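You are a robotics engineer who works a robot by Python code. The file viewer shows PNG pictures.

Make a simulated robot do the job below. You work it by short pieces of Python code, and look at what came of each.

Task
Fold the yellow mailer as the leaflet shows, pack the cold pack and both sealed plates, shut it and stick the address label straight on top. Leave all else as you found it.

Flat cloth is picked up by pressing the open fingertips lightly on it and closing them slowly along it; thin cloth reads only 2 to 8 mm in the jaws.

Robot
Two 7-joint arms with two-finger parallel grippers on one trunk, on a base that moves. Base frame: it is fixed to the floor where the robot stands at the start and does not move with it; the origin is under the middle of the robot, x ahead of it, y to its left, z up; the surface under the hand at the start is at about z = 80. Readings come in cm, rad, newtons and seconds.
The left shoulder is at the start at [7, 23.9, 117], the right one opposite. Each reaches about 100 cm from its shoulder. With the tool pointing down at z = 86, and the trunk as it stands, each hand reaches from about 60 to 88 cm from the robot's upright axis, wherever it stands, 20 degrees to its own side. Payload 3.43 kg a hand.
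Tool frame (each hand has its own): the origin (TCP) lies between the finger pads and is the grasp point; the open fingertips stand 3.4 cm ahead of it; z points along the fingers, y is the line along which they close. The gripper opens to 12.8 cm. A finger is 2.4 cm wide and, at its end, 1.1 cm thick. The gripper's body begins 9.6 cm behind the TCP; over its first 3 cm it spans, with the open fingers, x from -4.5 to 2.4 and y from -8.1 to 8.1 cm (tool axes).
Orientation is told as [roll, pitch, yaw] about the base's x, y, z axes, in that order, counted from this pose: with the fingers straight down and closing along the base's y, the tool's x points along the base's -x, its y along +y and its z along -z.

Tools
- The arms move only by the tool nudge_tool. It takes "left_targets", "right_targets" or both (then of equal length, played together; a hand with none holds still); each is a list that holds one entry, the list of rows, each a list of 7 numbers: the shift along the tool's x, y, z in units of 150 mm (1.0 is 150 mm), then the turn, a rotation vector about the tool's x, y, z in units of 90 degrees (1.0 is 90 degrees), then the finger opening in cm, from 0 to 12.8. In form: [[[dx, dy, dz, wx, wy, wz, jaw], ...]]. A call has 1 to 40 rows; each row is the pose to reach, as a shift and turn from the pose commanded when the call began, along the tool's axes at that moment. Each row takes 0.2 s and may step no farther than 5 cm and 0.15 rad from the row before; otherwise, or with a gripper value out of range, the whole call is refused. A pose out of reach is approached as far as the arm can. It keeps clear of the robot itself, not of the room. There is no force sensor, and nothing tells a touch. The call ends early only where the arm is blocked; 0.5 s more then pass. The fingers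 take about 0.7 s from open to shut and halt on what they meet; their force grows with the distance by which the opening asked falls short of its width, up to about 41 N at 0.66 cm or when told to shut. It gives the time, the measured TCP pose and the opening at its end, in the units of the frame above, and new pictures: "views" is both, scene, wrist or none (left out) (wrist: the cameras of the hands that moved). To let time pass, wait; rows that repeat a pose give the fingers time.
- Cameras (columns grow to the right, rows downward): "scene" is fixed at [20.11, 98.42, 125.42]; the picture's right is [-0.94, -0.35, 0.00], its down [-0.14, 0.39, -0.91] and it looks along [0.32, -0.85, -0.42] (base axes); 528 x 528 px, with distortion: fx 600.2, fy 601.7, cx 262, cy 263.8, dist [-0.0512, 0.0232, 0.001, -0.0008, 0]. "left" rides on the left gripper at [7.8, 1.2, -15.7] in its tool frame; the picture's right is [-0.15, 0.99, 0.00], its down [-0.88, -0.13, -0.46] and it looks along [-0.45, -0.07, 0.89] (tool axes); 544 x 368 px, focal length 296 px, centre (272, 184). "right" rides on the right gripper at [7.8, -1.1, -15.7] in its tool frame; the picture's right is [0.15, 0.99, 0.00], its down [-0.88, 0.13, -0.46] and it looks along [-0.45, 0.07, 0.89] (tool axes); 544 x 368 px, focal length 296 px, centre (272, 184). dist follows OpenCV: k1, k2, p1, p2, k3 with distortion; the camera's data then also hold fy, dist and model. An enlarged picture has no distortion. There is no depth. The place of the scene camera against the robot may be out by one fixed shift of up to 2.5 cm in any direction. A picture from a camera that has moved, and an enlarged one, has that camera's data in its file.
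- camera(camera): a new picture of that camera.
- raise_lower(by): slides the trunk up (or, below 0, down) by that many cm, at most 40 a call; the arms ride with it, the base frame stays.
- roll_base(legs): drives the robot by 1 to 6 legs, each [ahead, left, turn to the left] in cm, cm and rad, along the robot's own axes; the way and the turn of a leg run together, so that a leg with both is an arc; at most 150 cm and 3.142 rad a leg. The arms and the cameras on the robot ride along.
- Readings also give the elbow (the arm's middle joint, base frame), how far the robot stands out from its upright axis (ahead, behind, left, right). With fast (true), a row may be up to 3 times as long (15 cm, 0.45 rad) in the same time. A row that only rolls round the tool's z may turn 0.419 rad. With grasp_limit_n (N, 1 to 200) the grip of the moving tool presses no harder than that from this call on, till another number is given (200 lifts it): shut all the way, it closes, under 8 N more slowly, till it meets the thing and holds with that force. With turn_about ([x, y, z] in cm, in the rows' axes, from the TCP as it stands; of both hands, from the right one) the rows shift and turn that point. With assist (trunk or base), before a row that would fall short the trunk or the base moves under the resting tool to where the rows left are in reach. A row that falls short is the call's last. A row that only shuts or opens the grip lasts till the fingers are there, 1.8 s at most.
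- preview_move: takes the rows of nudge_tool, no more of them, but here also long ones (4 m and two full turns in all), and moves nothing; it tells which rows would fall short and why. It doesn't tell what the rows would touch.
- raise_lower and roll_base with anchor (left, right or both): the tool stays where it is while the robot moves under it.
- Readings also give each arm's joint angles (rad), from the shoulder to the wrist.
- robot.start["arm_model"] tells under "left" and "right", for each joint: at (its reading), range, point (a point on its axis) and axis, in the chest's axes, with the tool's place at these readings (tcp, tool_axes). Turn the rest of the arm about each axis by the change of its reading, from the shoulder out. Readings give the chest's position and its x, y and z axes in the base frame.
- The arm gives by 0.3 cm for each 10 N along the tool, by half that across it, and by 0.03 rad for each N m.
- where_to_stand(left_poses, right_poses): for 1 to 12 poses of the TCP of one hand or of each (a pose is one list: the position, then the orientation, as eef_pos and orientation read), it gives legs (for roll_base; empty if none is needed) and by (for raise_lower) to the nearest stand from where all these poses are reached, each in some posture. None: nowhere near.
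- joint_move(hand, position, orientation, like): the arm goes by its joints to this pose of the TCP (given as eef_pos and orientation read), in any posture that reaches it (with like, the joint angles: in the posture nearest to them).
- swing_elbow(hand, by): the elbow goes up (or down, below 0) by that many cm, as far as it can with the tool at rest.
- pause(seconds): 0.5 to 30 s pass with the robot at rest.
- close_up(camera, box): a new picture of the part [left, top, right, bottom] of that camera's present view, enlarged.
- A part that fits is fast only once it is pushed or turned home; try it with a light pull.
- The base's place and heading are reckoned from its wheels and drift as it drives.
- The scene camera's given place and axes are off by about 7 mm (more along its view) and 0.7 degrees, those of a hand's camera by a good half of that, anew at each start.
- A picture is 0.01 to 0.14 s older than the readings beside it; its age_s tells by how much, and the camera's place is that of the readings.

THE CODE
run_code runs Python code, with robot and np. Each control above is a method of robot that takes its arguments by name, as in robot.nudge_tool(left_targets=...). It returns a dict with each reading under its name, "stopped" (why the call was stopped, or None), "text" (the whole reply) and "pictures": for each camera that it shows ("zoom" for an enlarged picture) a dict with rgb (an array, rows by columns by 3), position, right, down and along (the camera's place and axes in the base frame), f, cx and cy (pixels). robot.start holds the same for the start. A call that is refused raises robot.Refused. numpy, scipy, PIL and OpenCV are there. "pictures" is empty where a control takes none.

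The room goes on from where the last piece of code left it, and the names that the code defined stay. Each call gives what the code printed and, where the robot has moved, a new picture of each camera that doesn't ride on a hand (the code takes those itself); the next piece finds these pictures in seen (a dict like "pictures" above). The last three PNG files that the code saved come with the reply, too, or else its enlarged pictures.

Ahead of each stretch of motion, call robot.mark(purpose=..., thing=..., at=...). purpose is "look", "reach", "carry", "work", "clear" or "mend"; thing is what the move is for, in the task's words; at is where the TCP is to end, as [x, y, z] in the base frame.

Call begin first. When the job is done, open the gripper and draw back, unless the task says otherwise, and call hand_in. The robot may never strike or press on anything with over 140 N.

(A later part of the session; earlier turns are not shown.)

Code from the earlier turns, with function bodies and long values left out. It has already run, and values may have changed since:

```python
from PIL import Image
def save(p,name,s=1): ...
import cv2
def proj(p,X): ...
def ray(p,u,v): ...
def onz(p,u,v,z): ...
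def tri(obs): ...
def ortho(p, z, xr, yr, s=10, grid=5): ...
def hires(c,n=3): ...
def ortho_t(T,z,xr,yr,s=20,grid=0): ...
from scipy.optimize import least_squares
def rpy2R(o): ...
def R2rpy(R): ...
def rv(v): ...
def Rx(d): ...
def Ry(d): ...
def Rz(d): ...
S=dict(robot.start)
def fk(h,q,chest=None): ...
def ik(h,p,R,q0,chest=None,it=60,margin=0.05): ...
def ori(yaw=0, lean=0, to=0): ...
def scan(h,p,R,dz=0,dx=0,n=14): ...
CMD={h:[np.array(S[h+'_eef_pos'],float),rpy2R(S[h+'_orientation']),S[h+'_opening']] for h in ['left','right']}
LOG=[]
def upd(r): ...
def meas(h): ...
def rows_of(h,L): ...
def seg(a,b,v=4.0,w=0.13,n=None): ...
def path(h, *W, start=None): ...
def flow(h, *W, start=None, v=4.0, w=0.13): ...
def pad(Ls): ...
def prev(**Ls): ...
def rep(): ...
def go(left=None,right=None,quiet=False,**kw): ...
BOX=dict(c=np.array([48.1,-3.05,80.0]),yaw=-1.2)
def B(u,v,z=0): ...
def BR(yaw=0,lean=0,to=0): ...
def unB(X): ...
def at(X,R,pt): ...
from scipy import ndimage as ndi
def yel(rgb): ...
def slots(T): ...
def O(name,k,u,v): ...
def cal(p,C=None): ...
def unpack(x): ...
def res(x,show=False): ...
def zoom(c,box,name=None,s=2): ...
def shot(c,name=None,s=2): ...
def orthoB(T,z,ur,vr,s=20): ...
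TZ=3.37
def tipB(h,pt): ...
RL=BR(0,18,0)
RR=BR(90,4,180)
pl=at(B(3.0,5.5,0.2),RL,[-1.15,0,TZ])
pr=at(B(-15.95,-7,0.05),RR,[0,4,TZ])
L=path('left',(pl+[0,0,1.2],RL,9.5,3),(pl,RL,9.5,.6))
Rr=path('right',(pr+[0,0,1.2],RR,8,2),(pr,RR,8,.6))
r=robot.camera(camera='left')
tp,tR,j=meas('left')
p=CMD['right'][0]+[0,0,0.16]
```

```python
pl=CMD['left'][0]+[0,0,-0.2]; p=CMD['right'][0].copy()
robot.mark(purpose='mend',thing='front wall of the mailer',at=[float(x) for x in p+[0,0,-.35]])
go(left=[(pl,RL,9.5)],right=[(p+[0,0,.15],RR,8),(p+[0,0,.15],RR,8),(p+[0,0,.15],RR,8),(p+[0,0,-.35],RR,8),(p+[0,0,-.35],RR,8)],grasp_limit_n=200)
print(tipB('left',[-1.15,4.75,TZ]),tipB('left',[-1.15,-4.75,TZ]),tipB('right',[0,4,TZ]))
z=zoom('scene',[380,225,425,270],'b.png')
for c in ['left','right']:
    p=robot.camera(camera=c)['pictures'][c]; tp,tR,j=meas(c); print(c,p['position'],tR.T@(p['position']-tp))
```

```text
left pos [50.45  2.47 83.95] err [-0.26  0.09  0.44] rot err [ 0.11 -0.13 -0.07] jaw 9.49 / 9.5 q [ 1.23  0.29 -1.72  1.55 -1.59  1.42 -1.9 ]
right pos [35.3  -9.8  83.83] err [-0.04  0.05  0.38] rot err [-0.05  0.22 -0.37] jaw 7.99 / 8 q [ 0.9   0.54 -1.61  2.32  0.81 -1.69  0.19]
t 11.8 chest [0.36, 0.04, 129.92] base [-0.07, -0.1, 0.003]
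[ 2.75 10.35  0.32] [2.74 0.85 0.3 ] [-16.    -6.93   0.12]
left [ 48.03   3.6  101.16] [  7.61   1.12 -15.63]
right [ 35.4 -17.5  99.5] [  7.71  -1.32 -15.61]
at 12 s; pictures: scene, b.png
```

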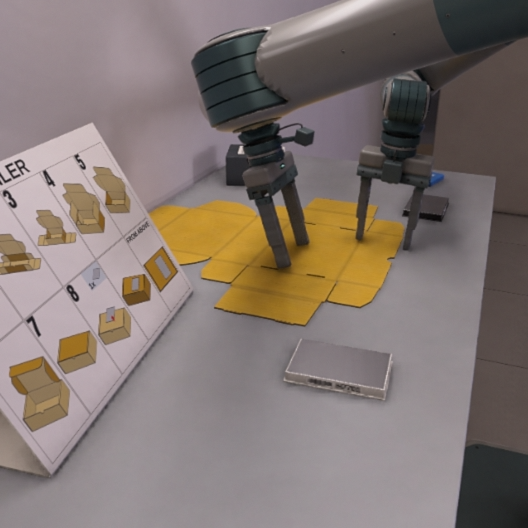

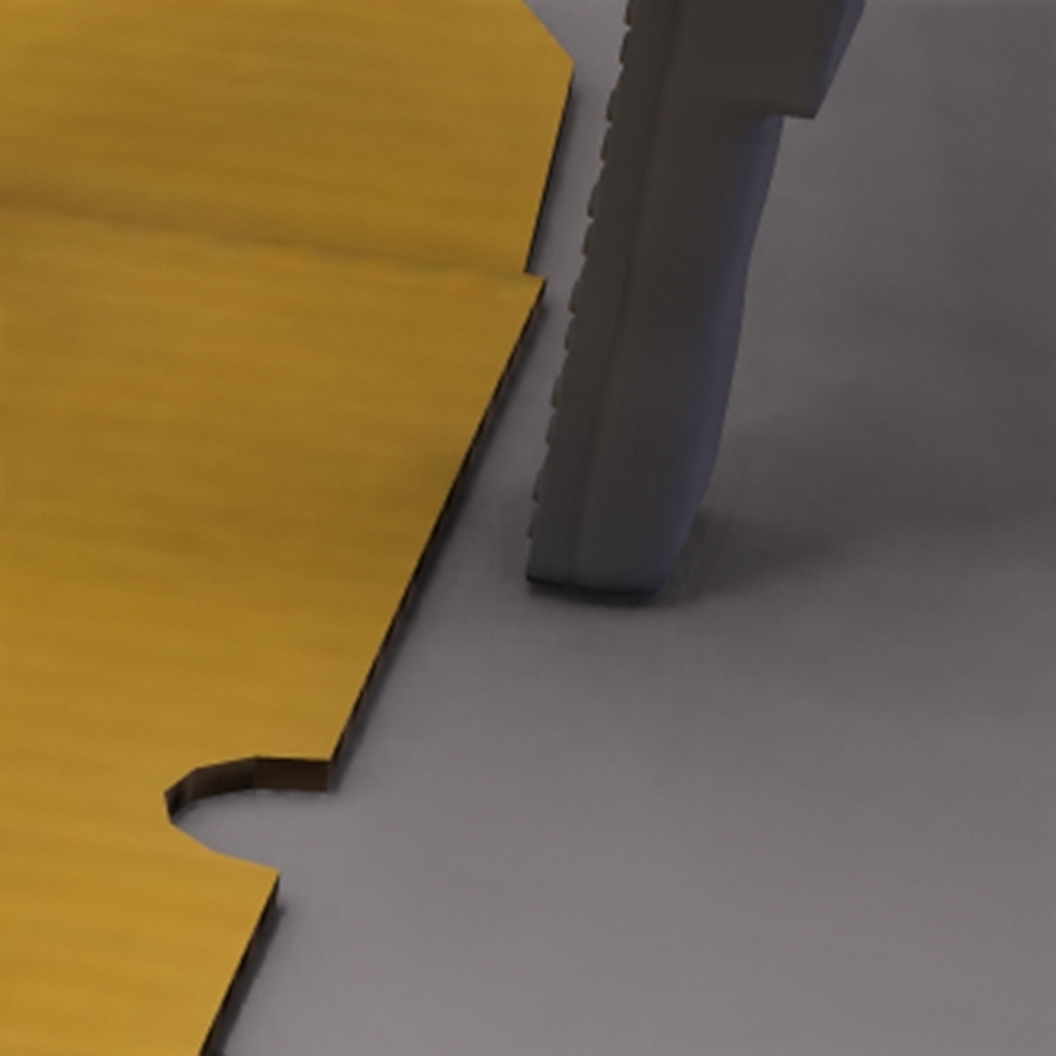

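```python
RR=BR(90,2.2,180); J=11
def PB(u,v,z,R=None,j=None):
    R=RR if R is None else R; j=J if j is None else j
    return (at(B(u,v,z),R,[0,j/2,TZ]),R,j)
robot.mark(purpose='work',thing='front wall of the mailer',at=[float(x) for x in PB(-15.15,-7,.03)[0]])
go(right=[(CMD['right'][0]+[0,0,.7],CMD['right'][1],8),PB(-16.1,-7,.5,j=9.5),PB(-16.1,-7,.5),PB(-15.9,-7,.4),PB(-15.7,-7,.1),PB(-15.55,-7,.03),PB(-15.4,-7,.03),PB(-15.27,-7,.03),PB(-15.15,-7,.03)],grasp_limit_n=2)
print(tipB('right',[0,S['right_opening']/2,TZ]),tipB('right',[0,-S['right_opening']/2,TZ]))
z=zoom('scene',[380,225,425,270],'b.png'); z=zoom('right',[300,130,420,220],'a.png')
```

```text
left pos [50.45  2.47 83.95] err [-0.26  0.09  0.44] rot err [ 0.11 -0.13 -0.07] jaw 9.49 / 9.5 q [ 1.23  0.29 -1.72  1.55 -1.59  1.42 -1.9 ]
right pos [37.68 -9.77 83.76] err [-0.07  0.12  0.07] rot err [ 0.05 -0.15 -0.26] jaw 11.03 / 11 q [ 0.94  0.55 -1.59  2.26  0.89 -1.65  0.14]
t 14.0 chest [0.47, -0.07, 129.92] base [-0.07, -0.1, 0.003]
[-15.23  -6.85   0.09] [-4.21 -6.9   0.54]
at 14 s; pictures: scene, b.png, a.png
```

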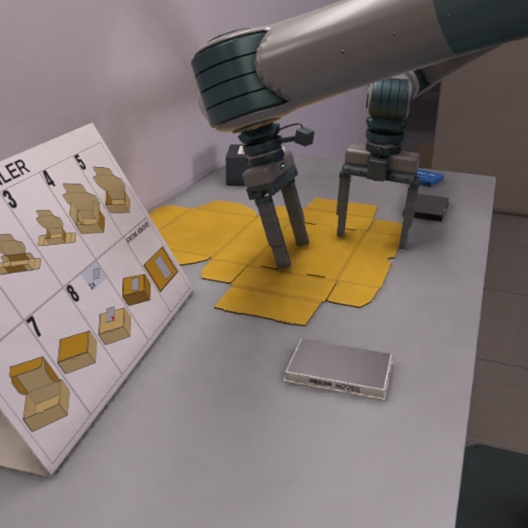

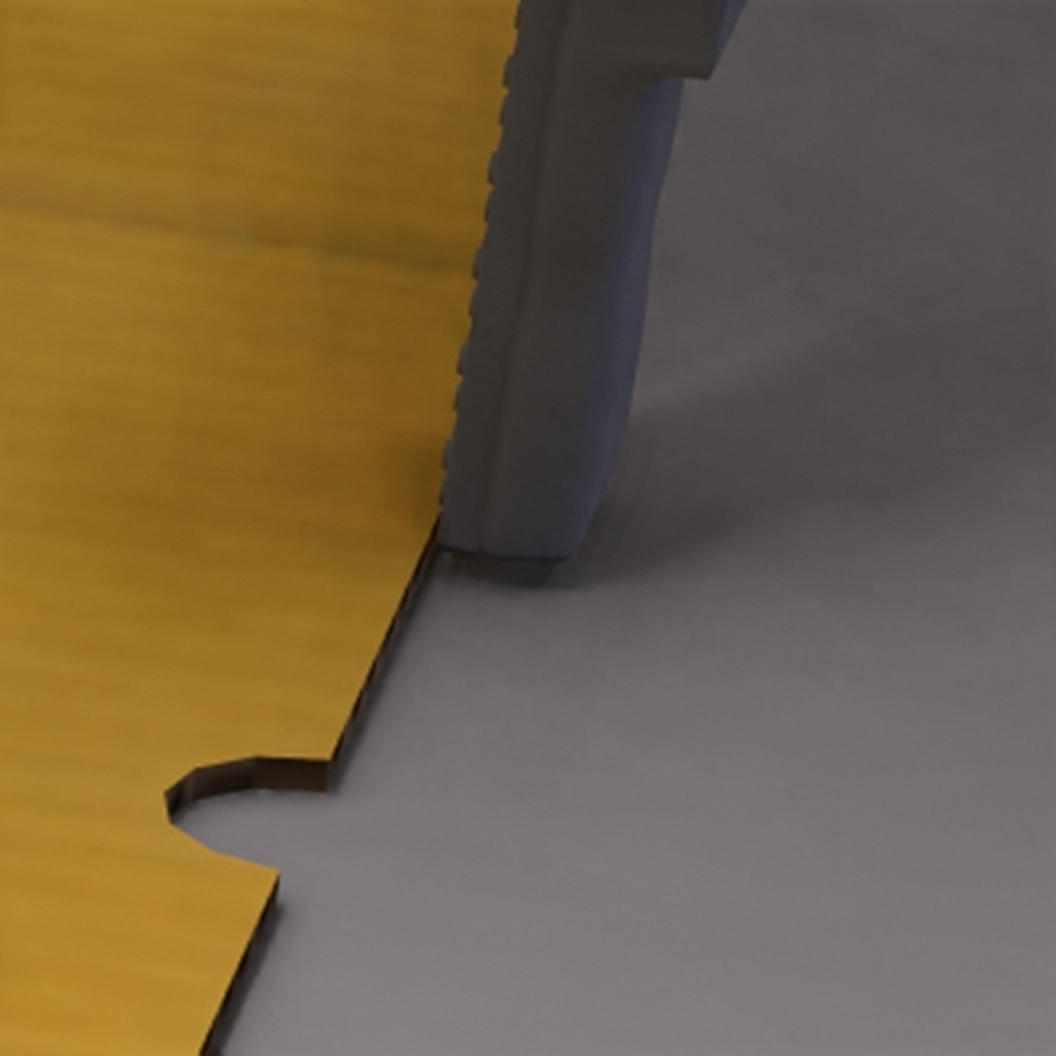

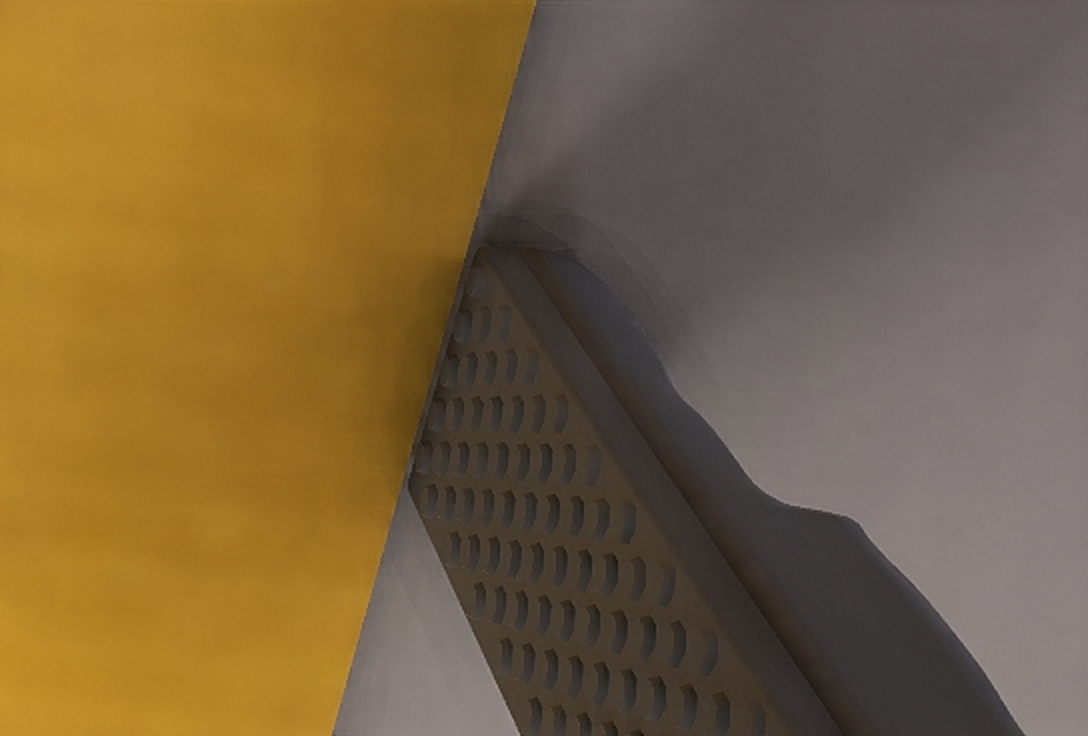

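```python
def arc(h0,Lr,th,z0=0.03):
    # pad's lower edge on a circle round the front crease
    t=np.radians(th); return h0-Lr*np.cos(t), z0+Lr*np.sin(t)
go(right=[PB(-15.05,-7,.03),PB(-14.95,-7,.03)])
print(tipB('right',[0,S['right_opening']/2,TZ]))
z=zoom('scene',[380,225,425,270],'b.png')
```

```text
left pos [50.49  2.43 83.95] err [-0.22  0.05  0.44] rot err [-0.06 -0.12  0.09] jaw 9.49 / 9.5 q [ 1.23  0.29 -1.72  1.55 -1.59  1.42 -1.9 ]
right pos [37.77 -9.77 83.81] err [-0.18  0.12  0.12] rot err [ 0.06 -0.04 -0.26] jaw 11.04 / 11 q [ 0.94  0.55 -1.59  2.25  0.89 -1.64  0.13]
t 14.7 chest [0.46, -0.08, 129.92] base [-0.07, -0.1, 0.003]
[-15.15  -6.85   0.15]
at 15 s; pictures: scene, b.png
```

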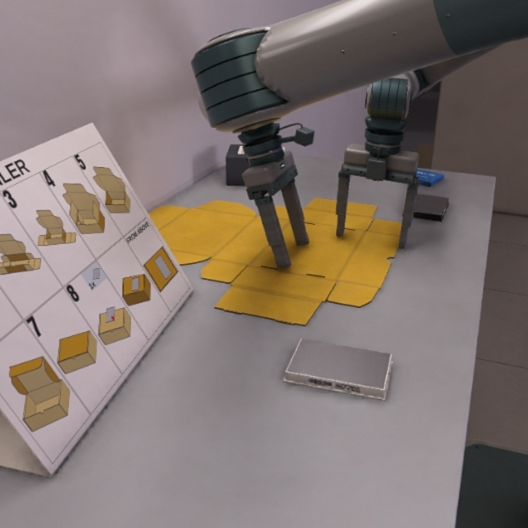

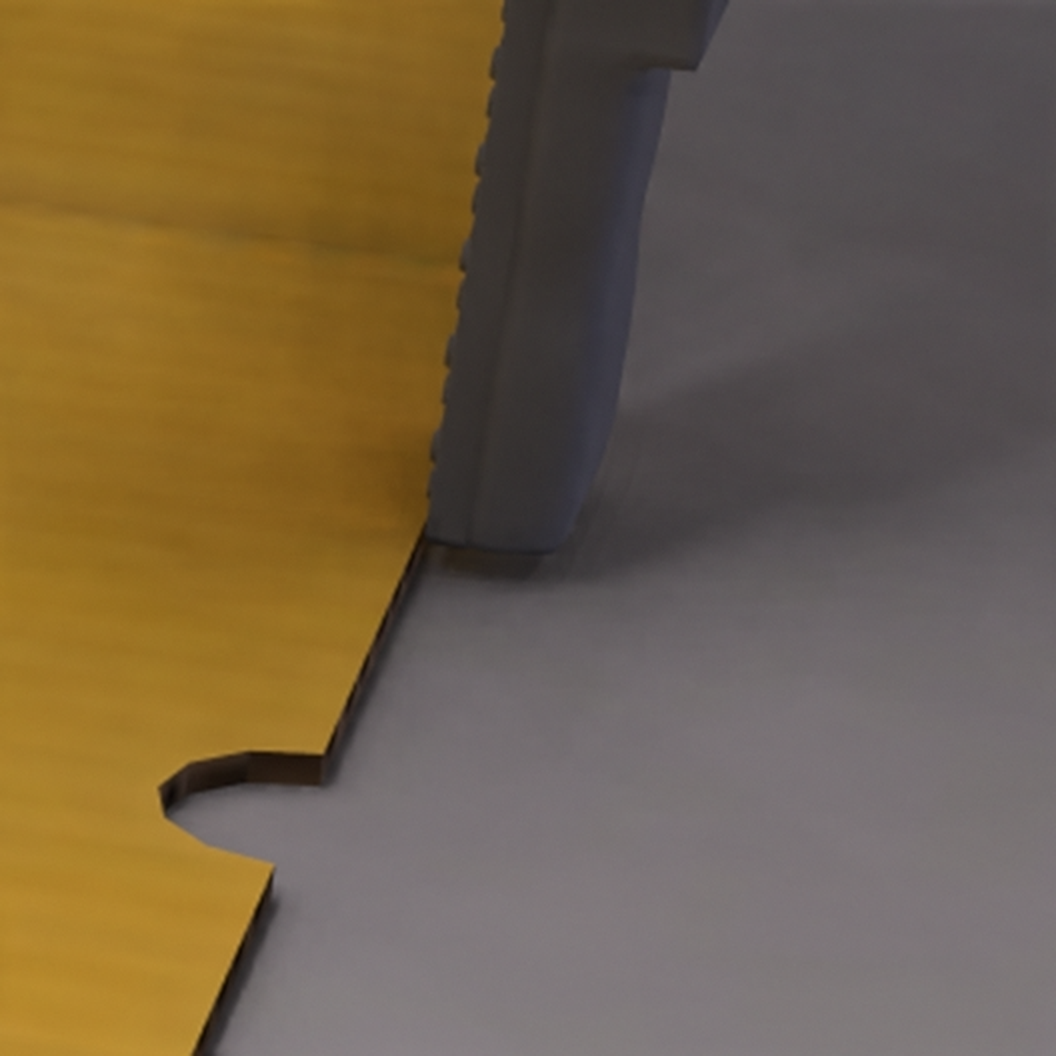

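```python
L=[PB(-7.73-7.23*np.cos(np.radians(t)),-7,0.1+7.23*np.sin(np.radians(t))) for t in [2,6,12,19,26,33,40,46,50]]
robot.mark(purpose='work',thing='front wall of the mailer',at=[float(x) for x in L[-1][0]])
go(right=L)
print(tipB('right',[0,S['right_opening']/2,TZ]))
z=zoom('scene',[310,180,440,310],'b.png'); shot('right','a.png')
```

```text
left pos [50.49  2.43 83.95] err [-0.22  0.05  0.44] rot err [-0.06 -0.12  0.09] jaw 9.49 / 9.5 q [ 1.24  0.29 -1.72  1.55 -1.6   1.42 -1.89]
right pos [40.56 -9.92 89.48] err [0.04 0.02 0.18] rot err [ 0.05 -0.15 -0.26] jaw 10.98 / 11 q [ 1.03  0.55 -1.5   2.28  1.03 -1.7   0.13]
t 16.9 chest [0.5, -0.1, 129.92] base [-0.07, -0.1, 0.003]
[-12.32  -6.95   5.81]
at 17 s; pictures: scene, b.png, a.png
```

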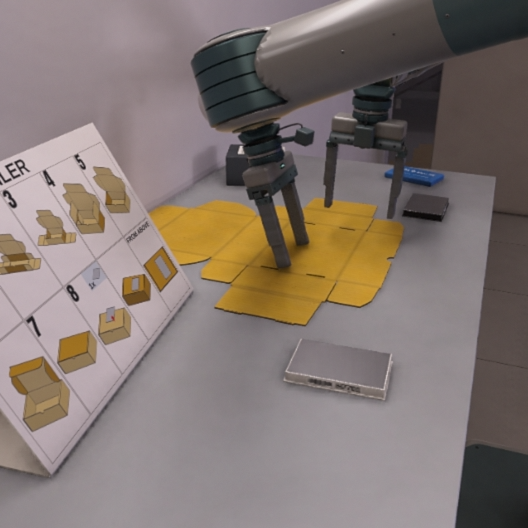

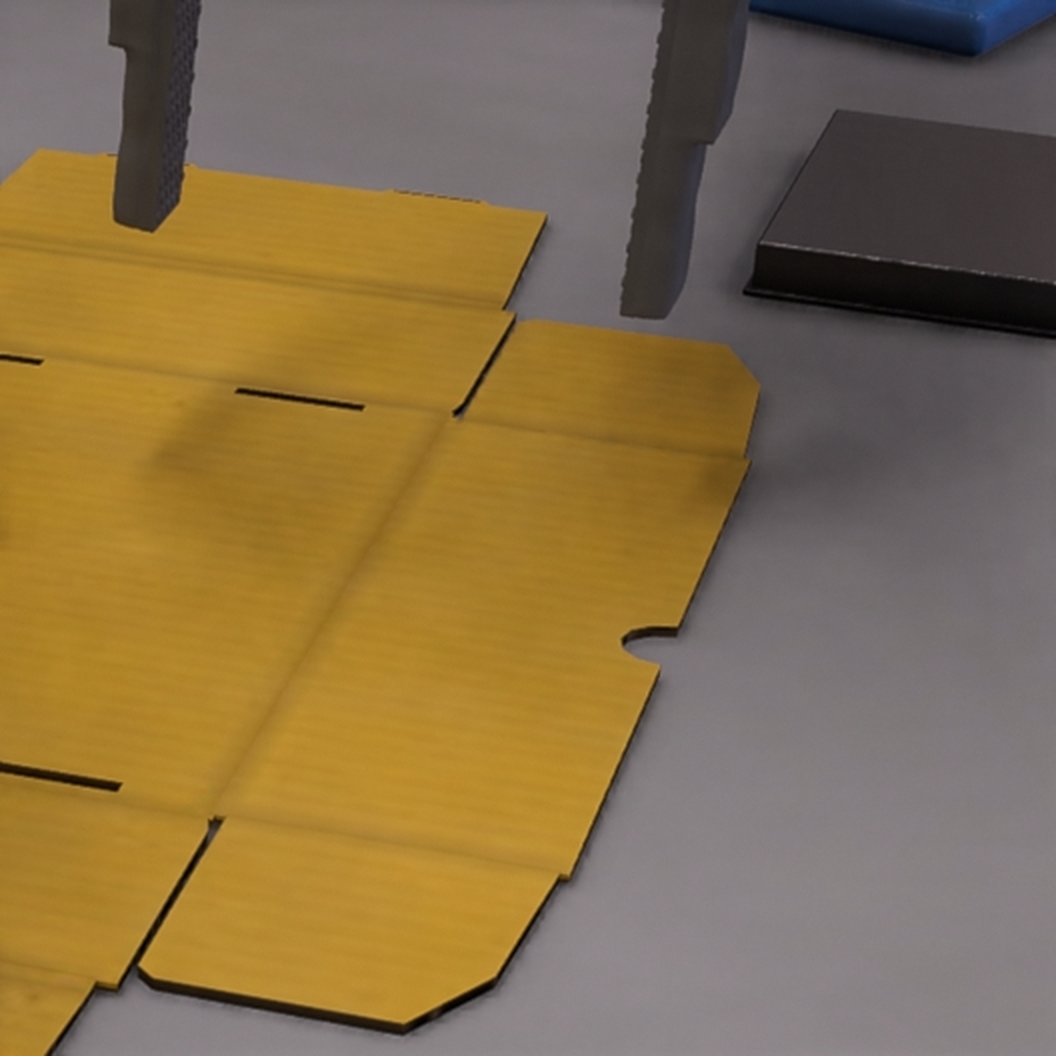

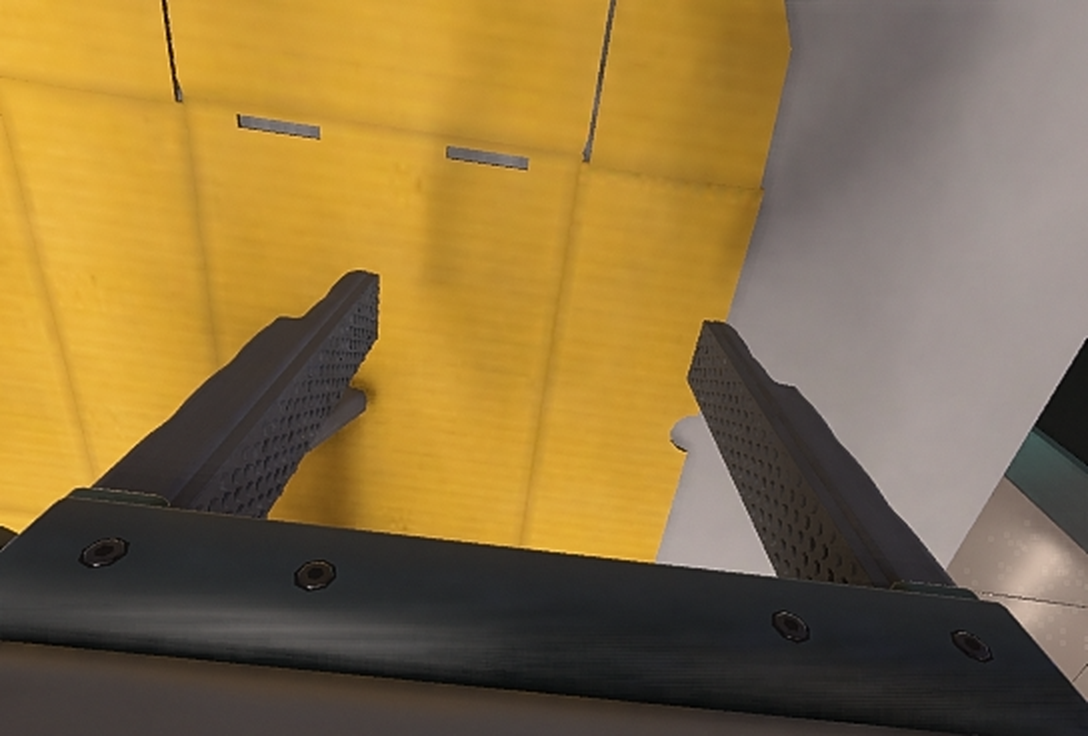

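```python
TH=0.25
def mir(P_,su=1,sv=1): return [(su*u,sv*v) for u,v in P_]
ear=[(8.25,11.8),(8.25,18.95),(8.6,19.3),(13.7,19.3),(14.85,16.8),(15.25,11.8)]
dust=[(15.75,11.05),(15.95,12.0),(16.4,13.1),(17.2,14.2),(18.6,15.4),(20.3,16.5),(22.4,17.62),(28.1,17.62),(30.25,11.05)]
PAN={'base':(None,None,None,[(-7.88,-12.05),(-7.88,12.05),(7.88,12.05),(7.88,-12.05)]),
'front':('base',(-7.88,0),(0,1),[(-7.88,-11.8),(-15.42,-11.8),(-15.42,-1.05),(-14.4,0),(-15.42,1.05),(-15.42,11.8),(-7.88,11.8)]),
'back':('base',(7.88,0),(0,-1),[(7.88,-11.8),(15.42,-11.8),(15.42,11.8),(7.88,11.8)]),
'lid':('back',(15.42,0),(0,-1),[(15.42,-11.05),(30.95,-11.05),(30.95,11.05),(15.42,11.05)]),
'tuck':('lid',(30.95,0),(0,-1),[(30.95,-10.5),(36.3,-10.5),(37.35,-10.05),(37.8,-9),(37.8,9),(37.35,10.05),(36.3,10.5),(30.95,10.5)])}
for s,n in [(1,'L'),(-1,'R')]:
    PAN['eF'+n]=('front',(0,11.8*s),(s,0),mir(ear,-1,s)); PAN['eB'+n]=('back',(0,11.8*s),(s,0),mir(ear,1,s))
    PAN['d'+n]=('lid',(0,11.05*s),(s,0),mir(dust,1,s))
    PAN['s'+n]=('base',(0,12.05*s),(s,0),mir([(-8.03,12.05),(-8.03,19.7),(8.03,19.7),(8.03,12.05)],1,s))
    PAN['p'+n]=('s'+n,(0,19.7*s),(s,0),mir([(-7.63,19.7),(-7.63,20.3),(7.63,20.3),(7.63,19.7)],1,s))
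    PAN['i'+n]=('p'+n,(0,20.3*s),(s,0),mir([(-7.63,20.3),(-7.35,27.68),(-5.7,27.68),(-5.5,27.98),(-2.9,27.98),(-2.7,27.68),(2.7,27.68),(2.9,27.98),(5.5,27.98),(5.7,27.68),(7.35,27.68),(7.63,20.3)],1,s))
ANG={k:0. for k in PAN}
def ptf(k,A):
    par,h,ax,_=PAN[k]
    if par is None: return np.eye(3),np.zeros(3)
    R,t=ptf(par,A); h=np.r_[h,TH/2]; Rk=rv(np.r_[ax,0]*np.radians(A[k])); return R@Rk,R@(h-Rk@h)+t
def pp(k,uv,z=TH,A=None,box=None):
    box=box or BOX; R,t=ptf(k,A or ANG); uv=np.atleast_2d(uv); X=np.c_[uv,np.full(len(uv),z)]@R.T+t
    return X@Rz(box['yaw']).T+box['c']
def overlay(p,name,s=2,A=None,only=None):
    im=np.array(Image.fromarray(p['rgb']).resize((p['rgb'].shape[1]*s,p['rgb'].shape[0]*s),Image.LANCZOS))
    for k in (only or PAN):
        Q=np.array(PAN[k][3]); Q=np.vstack([np.linspace(a,b,8) for a,b in zip(Q,np.roll(Q,-1,0))]); X=pp(k,Q,A=A)
        ok=(X-p['position'])@p['along']>2; uv=proj(p,X)*s-.5
        for i in range(len(uv)-1):
            if ok[i] and ok[i+1] and np.abs(uv[i:i+2]).max()<1e4: cv2.line(im,tuple((uv[i]*16).astype(int).tolist()),tuple((uv[i+1]*16).astype(int).tolist()),(0,60,255),1,cv2.LINE_AA,4)
    Image.fromarray(im).save(name)
BOX['c']=np.array([47.66,-3.07,79.93])
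overlay(zoom('scene',[290,190,420,320]),'a.png'); overlay(shot('right'),'b.png'); overlay(shot('left'),'c.png')
```

```text
at 17 s; pictures: a.png, b.png, c.png
```

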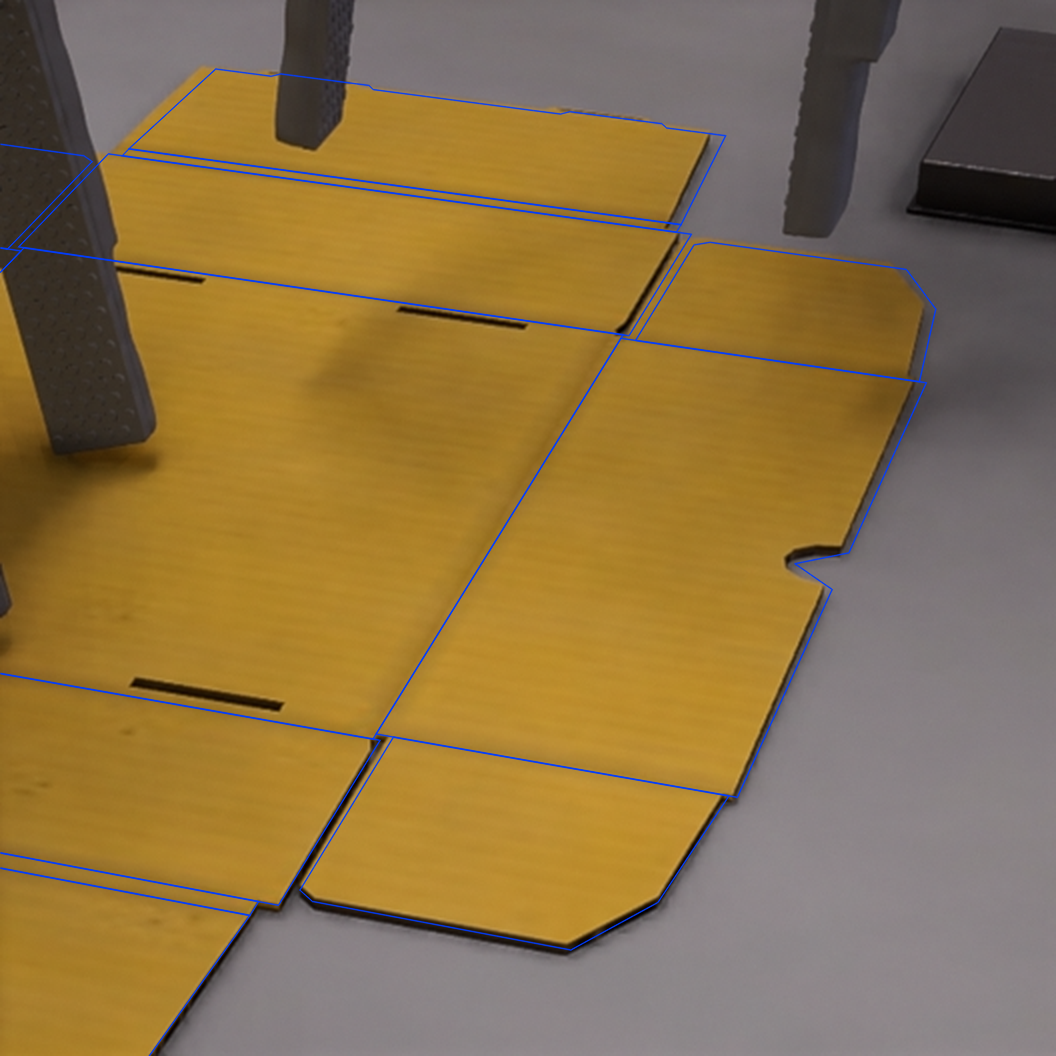

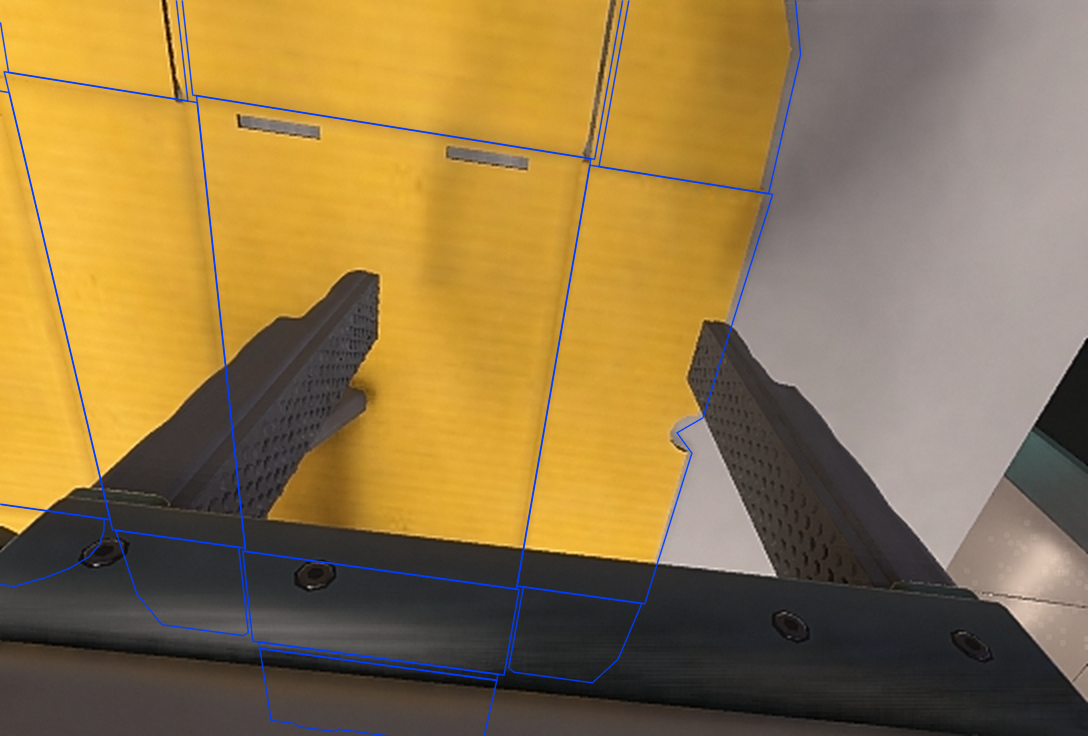

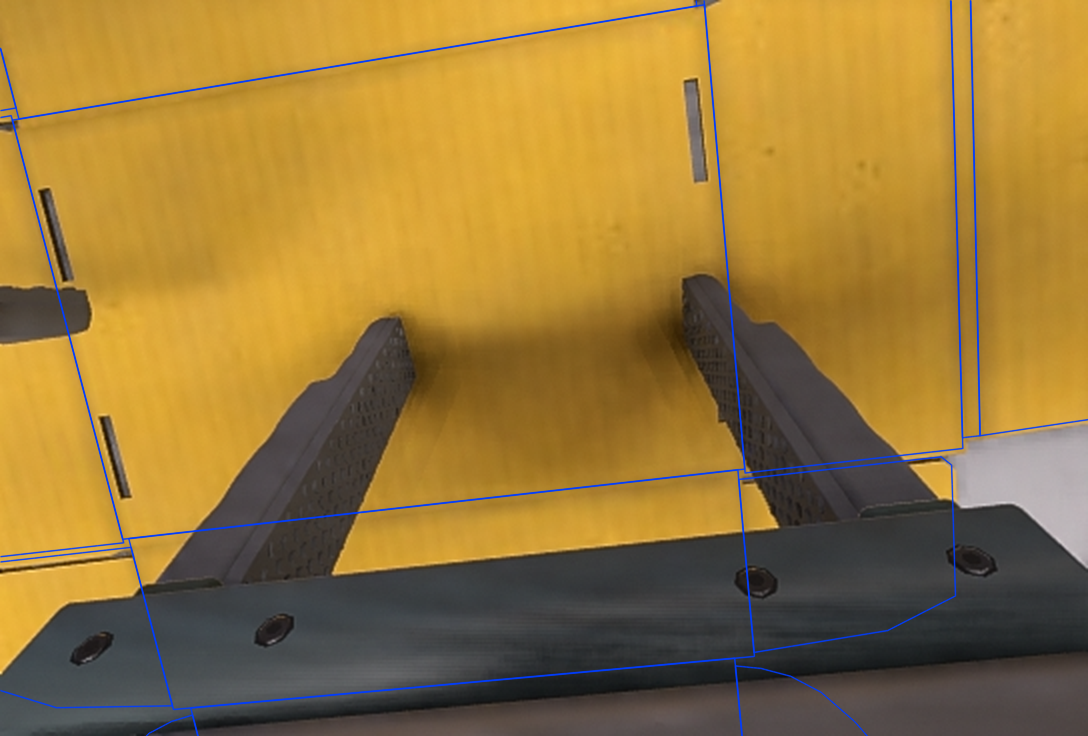

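```python
def findslots(c,verbose=True):
    out=[]; p0=shot(c); H,W=p0['rgb'].shape[:2]
    for su in(1,-1):
        for sv in (1,-1):
            u,v=4.19*su,11.46*sv; X=B(u,v,TH)
            if (X-p0['position'])@p0['along']<5: continue
            cc=proj(p0,X)
            if not(15<cc[0]<W-15 and 10<cc[1]<H-10): continue
            p=zoom(c,[max(0,cc[0]-70),max(0,cc[1]-48),min(W,cc[0]+70),min(H,cc[1]+48)]); h,w=p['rgb'].shape[:2]
            Y=yel(p['rgb'])
            if not (Y>.25).any(): continue
            lab,n=ndi.label(Y<0.5*np.median(Y[Y>.25]))
            for i in range(1,n+1):
                yy,xx=np.nonzero(lab==i)
                if len(xx)<40 or len(xx)>12000 or xx.min()==0 or yy.min()==0 or xx.max()==w-1 or yy.max()==h-1: continue
                Xs=np.array([unB(onz(p,a+.5,b+.5,BOX['c'][2]+TH)) for a,b in zip(xx[::5],yy[::5])]); e=np.ptp(Xs,axis=0); mu=(Xs.max(0)+Xs.min(0))/2; mu[1]=Xs[:,1].mean()
                if 2.95<e[0]<3.6 and e[1]<1.0 and abs(mu[0]-u)<2 and abs(mu[1]-v)<2:
                    out.append(((u,v),B(*mu)[:2]))
                    if verbose: print(c,(su,sv),'off',mu[:2]-[u,v],e[:2])
    return out
def fitbox(obs):
    f=lambda x: np.concatenate([x[:2]+(Rz(x[2])@np.r_[uv,0])[:2]-X for uv,X in obs])
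    s=least_squares(f,np.r_[BOX['c'][:2],BOX['yaw']]); print('box',s.x,'res',s.fun); BOX['c'][:2]=s.x[:2]; BOX['yaw']=s.x[2]
o=findslots('right')+findslots('left'); fitbox(o)
def sync(h): p,R,j=meas(h); CMD[h]=[p,R,CMD[h][2]]
sync('right'); CMD['left'][0]=CMD['left'][0]+[-.23,.05,.23]
```

```text
right (1, -1) off [0.47 0.08] [3.28 0.48]
right (-1, -1) off [ 0.42 -0.01] [3.25 0.48]
left (1, -1) off [ 0.4  -0.01] [3.27 0.43]
left (-1, 1) off [ 0.16 -0.08] [3.27 0.46]
left (-1, -1) off [ 0.38 -0.06] [3.25 0.43]
box [47.95 -3.08 -0.42] res [-0.05 -0.03 -0.   -0.04  0.02  0.05  0.01  0.02  0.03  0.  ]
at 17 s; pictures: 119_zoom.png, 120_zoom.png, 121_zoom.png
```

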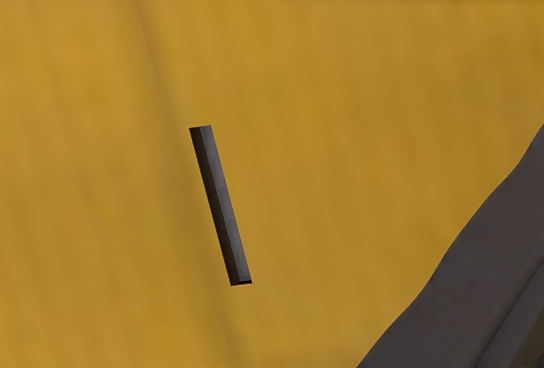

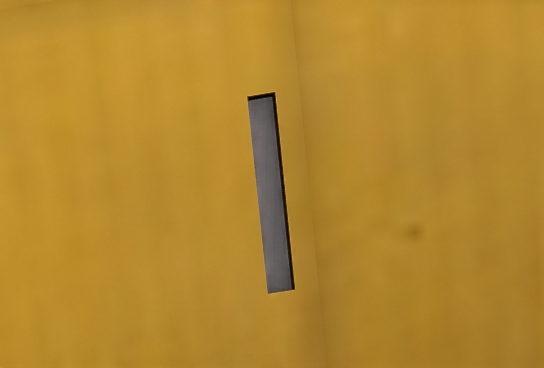

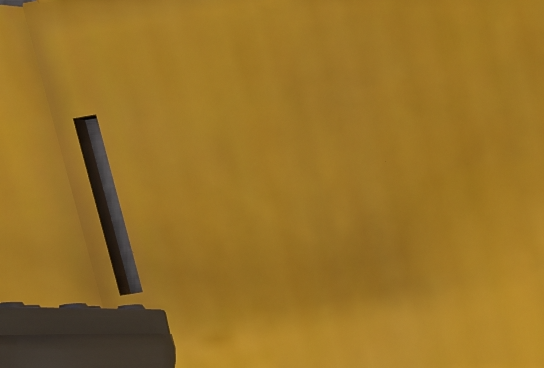

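```python
RR=BR(90,2.2,180); V=-4.5
L=path('left',(CMD['left'][0]+[0,0,-.35],RL,9.5,.2))
Rr=flow('right',PB(-15.6,-5,2.5),PB(-15.9,V,.7),v=2.5)+[PB(-15.8,V,.2),PB(-15.6,V,.08),PB(-15.4,V,.08),PB(-15.25,V,.08)]
robot.mark(purpose='mend',thing='front wall of the mailer',at=[float(x) for x in Rr[-1][0]])
go(left=L,right=Rr,grasp_limit_n=200)
print(tipB('right',[0,S['right_opening']/2,TZ]))
def zat(c,X,half,name=None,s=2):
    cc=proj(SC if c=='scene' else shot(c),X); hv=half if c=='scene' else half*368/544
    W,H=(528,528) if c=='scene' else (544,368)
    l=np.clip(cc[0]-half,0,W-2*half); t=np.clip(cc[1]-hv,0,H-2*hv)
    return zoom(c,[l,t,l+2*half,t+2*hv],name,s)
SC=shot('scene')
z=zat('scene',B(-15.4,V+1,.6),15,'a.png')
```

```text
left pos [50.5   2.43 83.94] err [0.02 0.   0.55] rot err [-0.05 -0.01  0.09] jaw 9.49 / 9.5 q [ 1.23  0.29 -1.72  1.54 -1.59  1.42 -1.9 ]
right pos [37.85 -7.34 83.64] err [-0.18  0.17  0.05] rot err [0.06 0.31 0.03] jaw 11.04 / 11 q [ 0.94  0.49 -1.59  2.21  0.9  -1.66  0.14]
t 18.7 chest [0.42, -0.08, 129.93] base [-0.07, -0.1, 0.003]
[-15.47  -4.33   0.16]
at 19 s; pictures: scene, a.png
```

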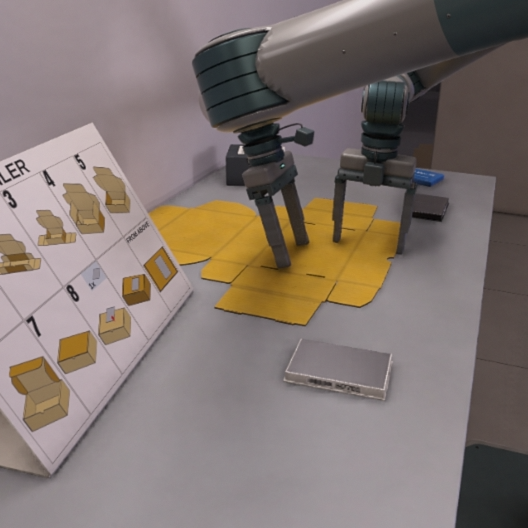

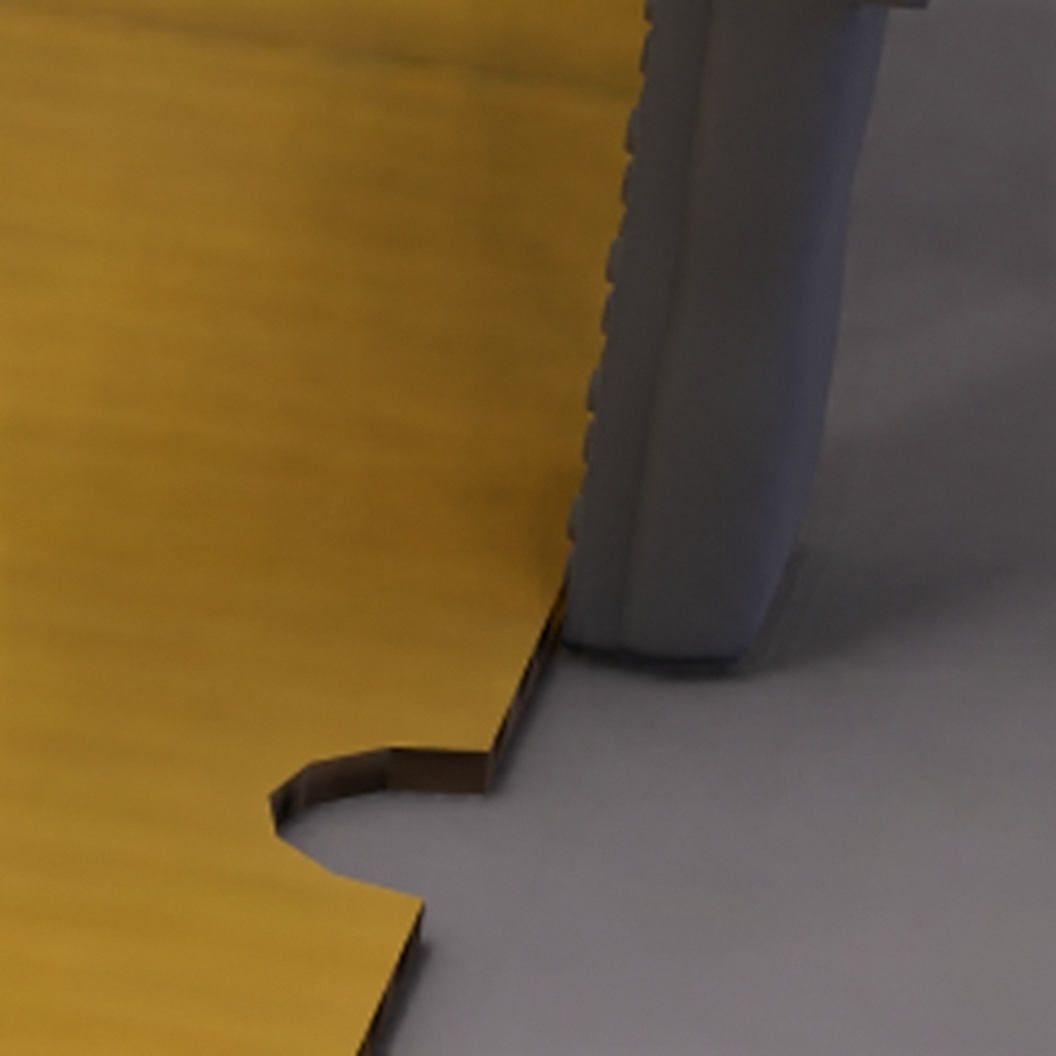

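```python
def PA(t,r=7.27): return PB(-7.88-r*np.cos(np.radians(t)),V,0.1+r*np.sin(np.radians(t)))
go(right=[PA(0),PA(2),PA(5),PA(8,7.24)])
print(tipB('right',[0,S['right_opening']/2,TZ]))
z=zat('scene',B(-15.4,V+1,.6),15,'a.png')
```

```text
left pos [50.71  2.37 83.92] err [ 0.23 -0.06  0.53] rot err [-0.   -0.24  0.31] jaw 9.49 / 9.5 q [ 1.23  0.29 -1.72  1.54 -1.59  1.42 -1.89]
right pos [38.   -7.53 84.49] err [-0.23 -0.02 -0.13] rot err [0.06 0.08 0.09] jaw 11.03 / 11 q [ 0.95  0.49 -1.58  2.23  0.91 -1.67  0.14]
t 19.9 chest [0.43, -0.09, 129.92] base [-0.07, -0.1, 0.003]
[-15.3   -4.53   0.99]
at 20 s; pictures: scene, a.png
```

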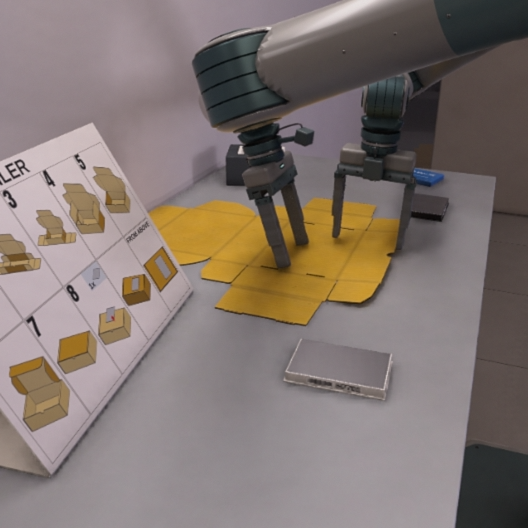

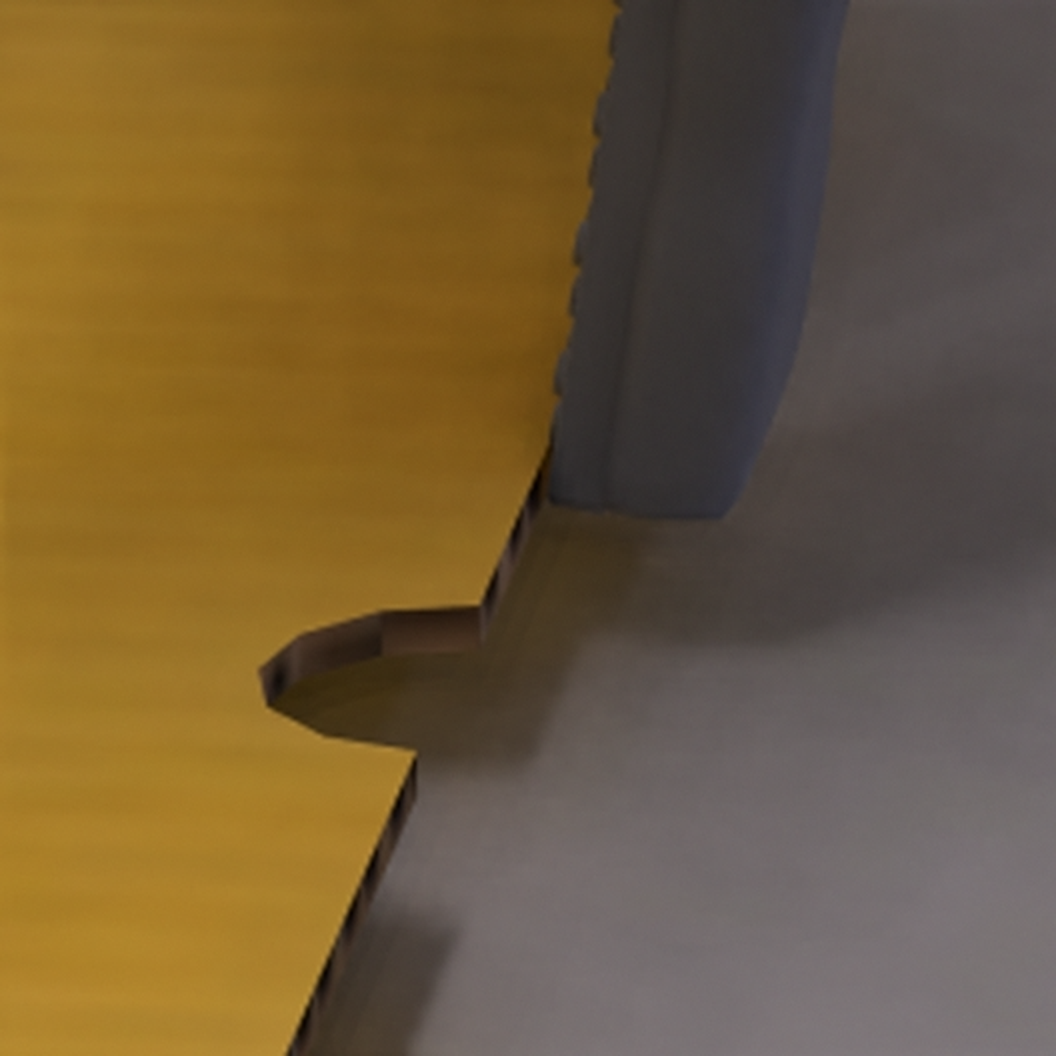

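```python
L=[PA(t,7.22) for t in [14,21,28,35,42,48]]
robot.mark(purpose='work',thing='front wall of the mailer',at=[float(x) for x in L[-1][0]])
go(right=L)
print(tipB('right',[0,S['right_opening']/2,TZ]))
z=zat('scene',B(-12.6,V+1,5.5),15,'a.png')
ANG['front']=48; overlay(zoom('scene',[290,170,440,320]),'b.png')
```

```text
left pos [50.72  2.37 83.92] err [ 0.24 -0.06  0.53] rot err [ 0.05 -0.12  0.29] jaw 9.49 / 9.5 q [ 1.23  0.29 -1.72  1.54 -1.6   1.42 -1.89]
right pos [40.5  -7.51 88.86] err [-0.07  0.02 -0.11] rot err [0.11 0.02 0.03] jaw 10.99 / 11 q [ 1.02  0.48 -1.51  2.24  1.03 -1.71  0.13]
t 21.5 chest [0.34, -0.15, 129.94] base [-0.07, -0.1, 0.003]
[-12.78  -4.48   5.35]
at 21 s; pictures: scene, a.png, b.png
```

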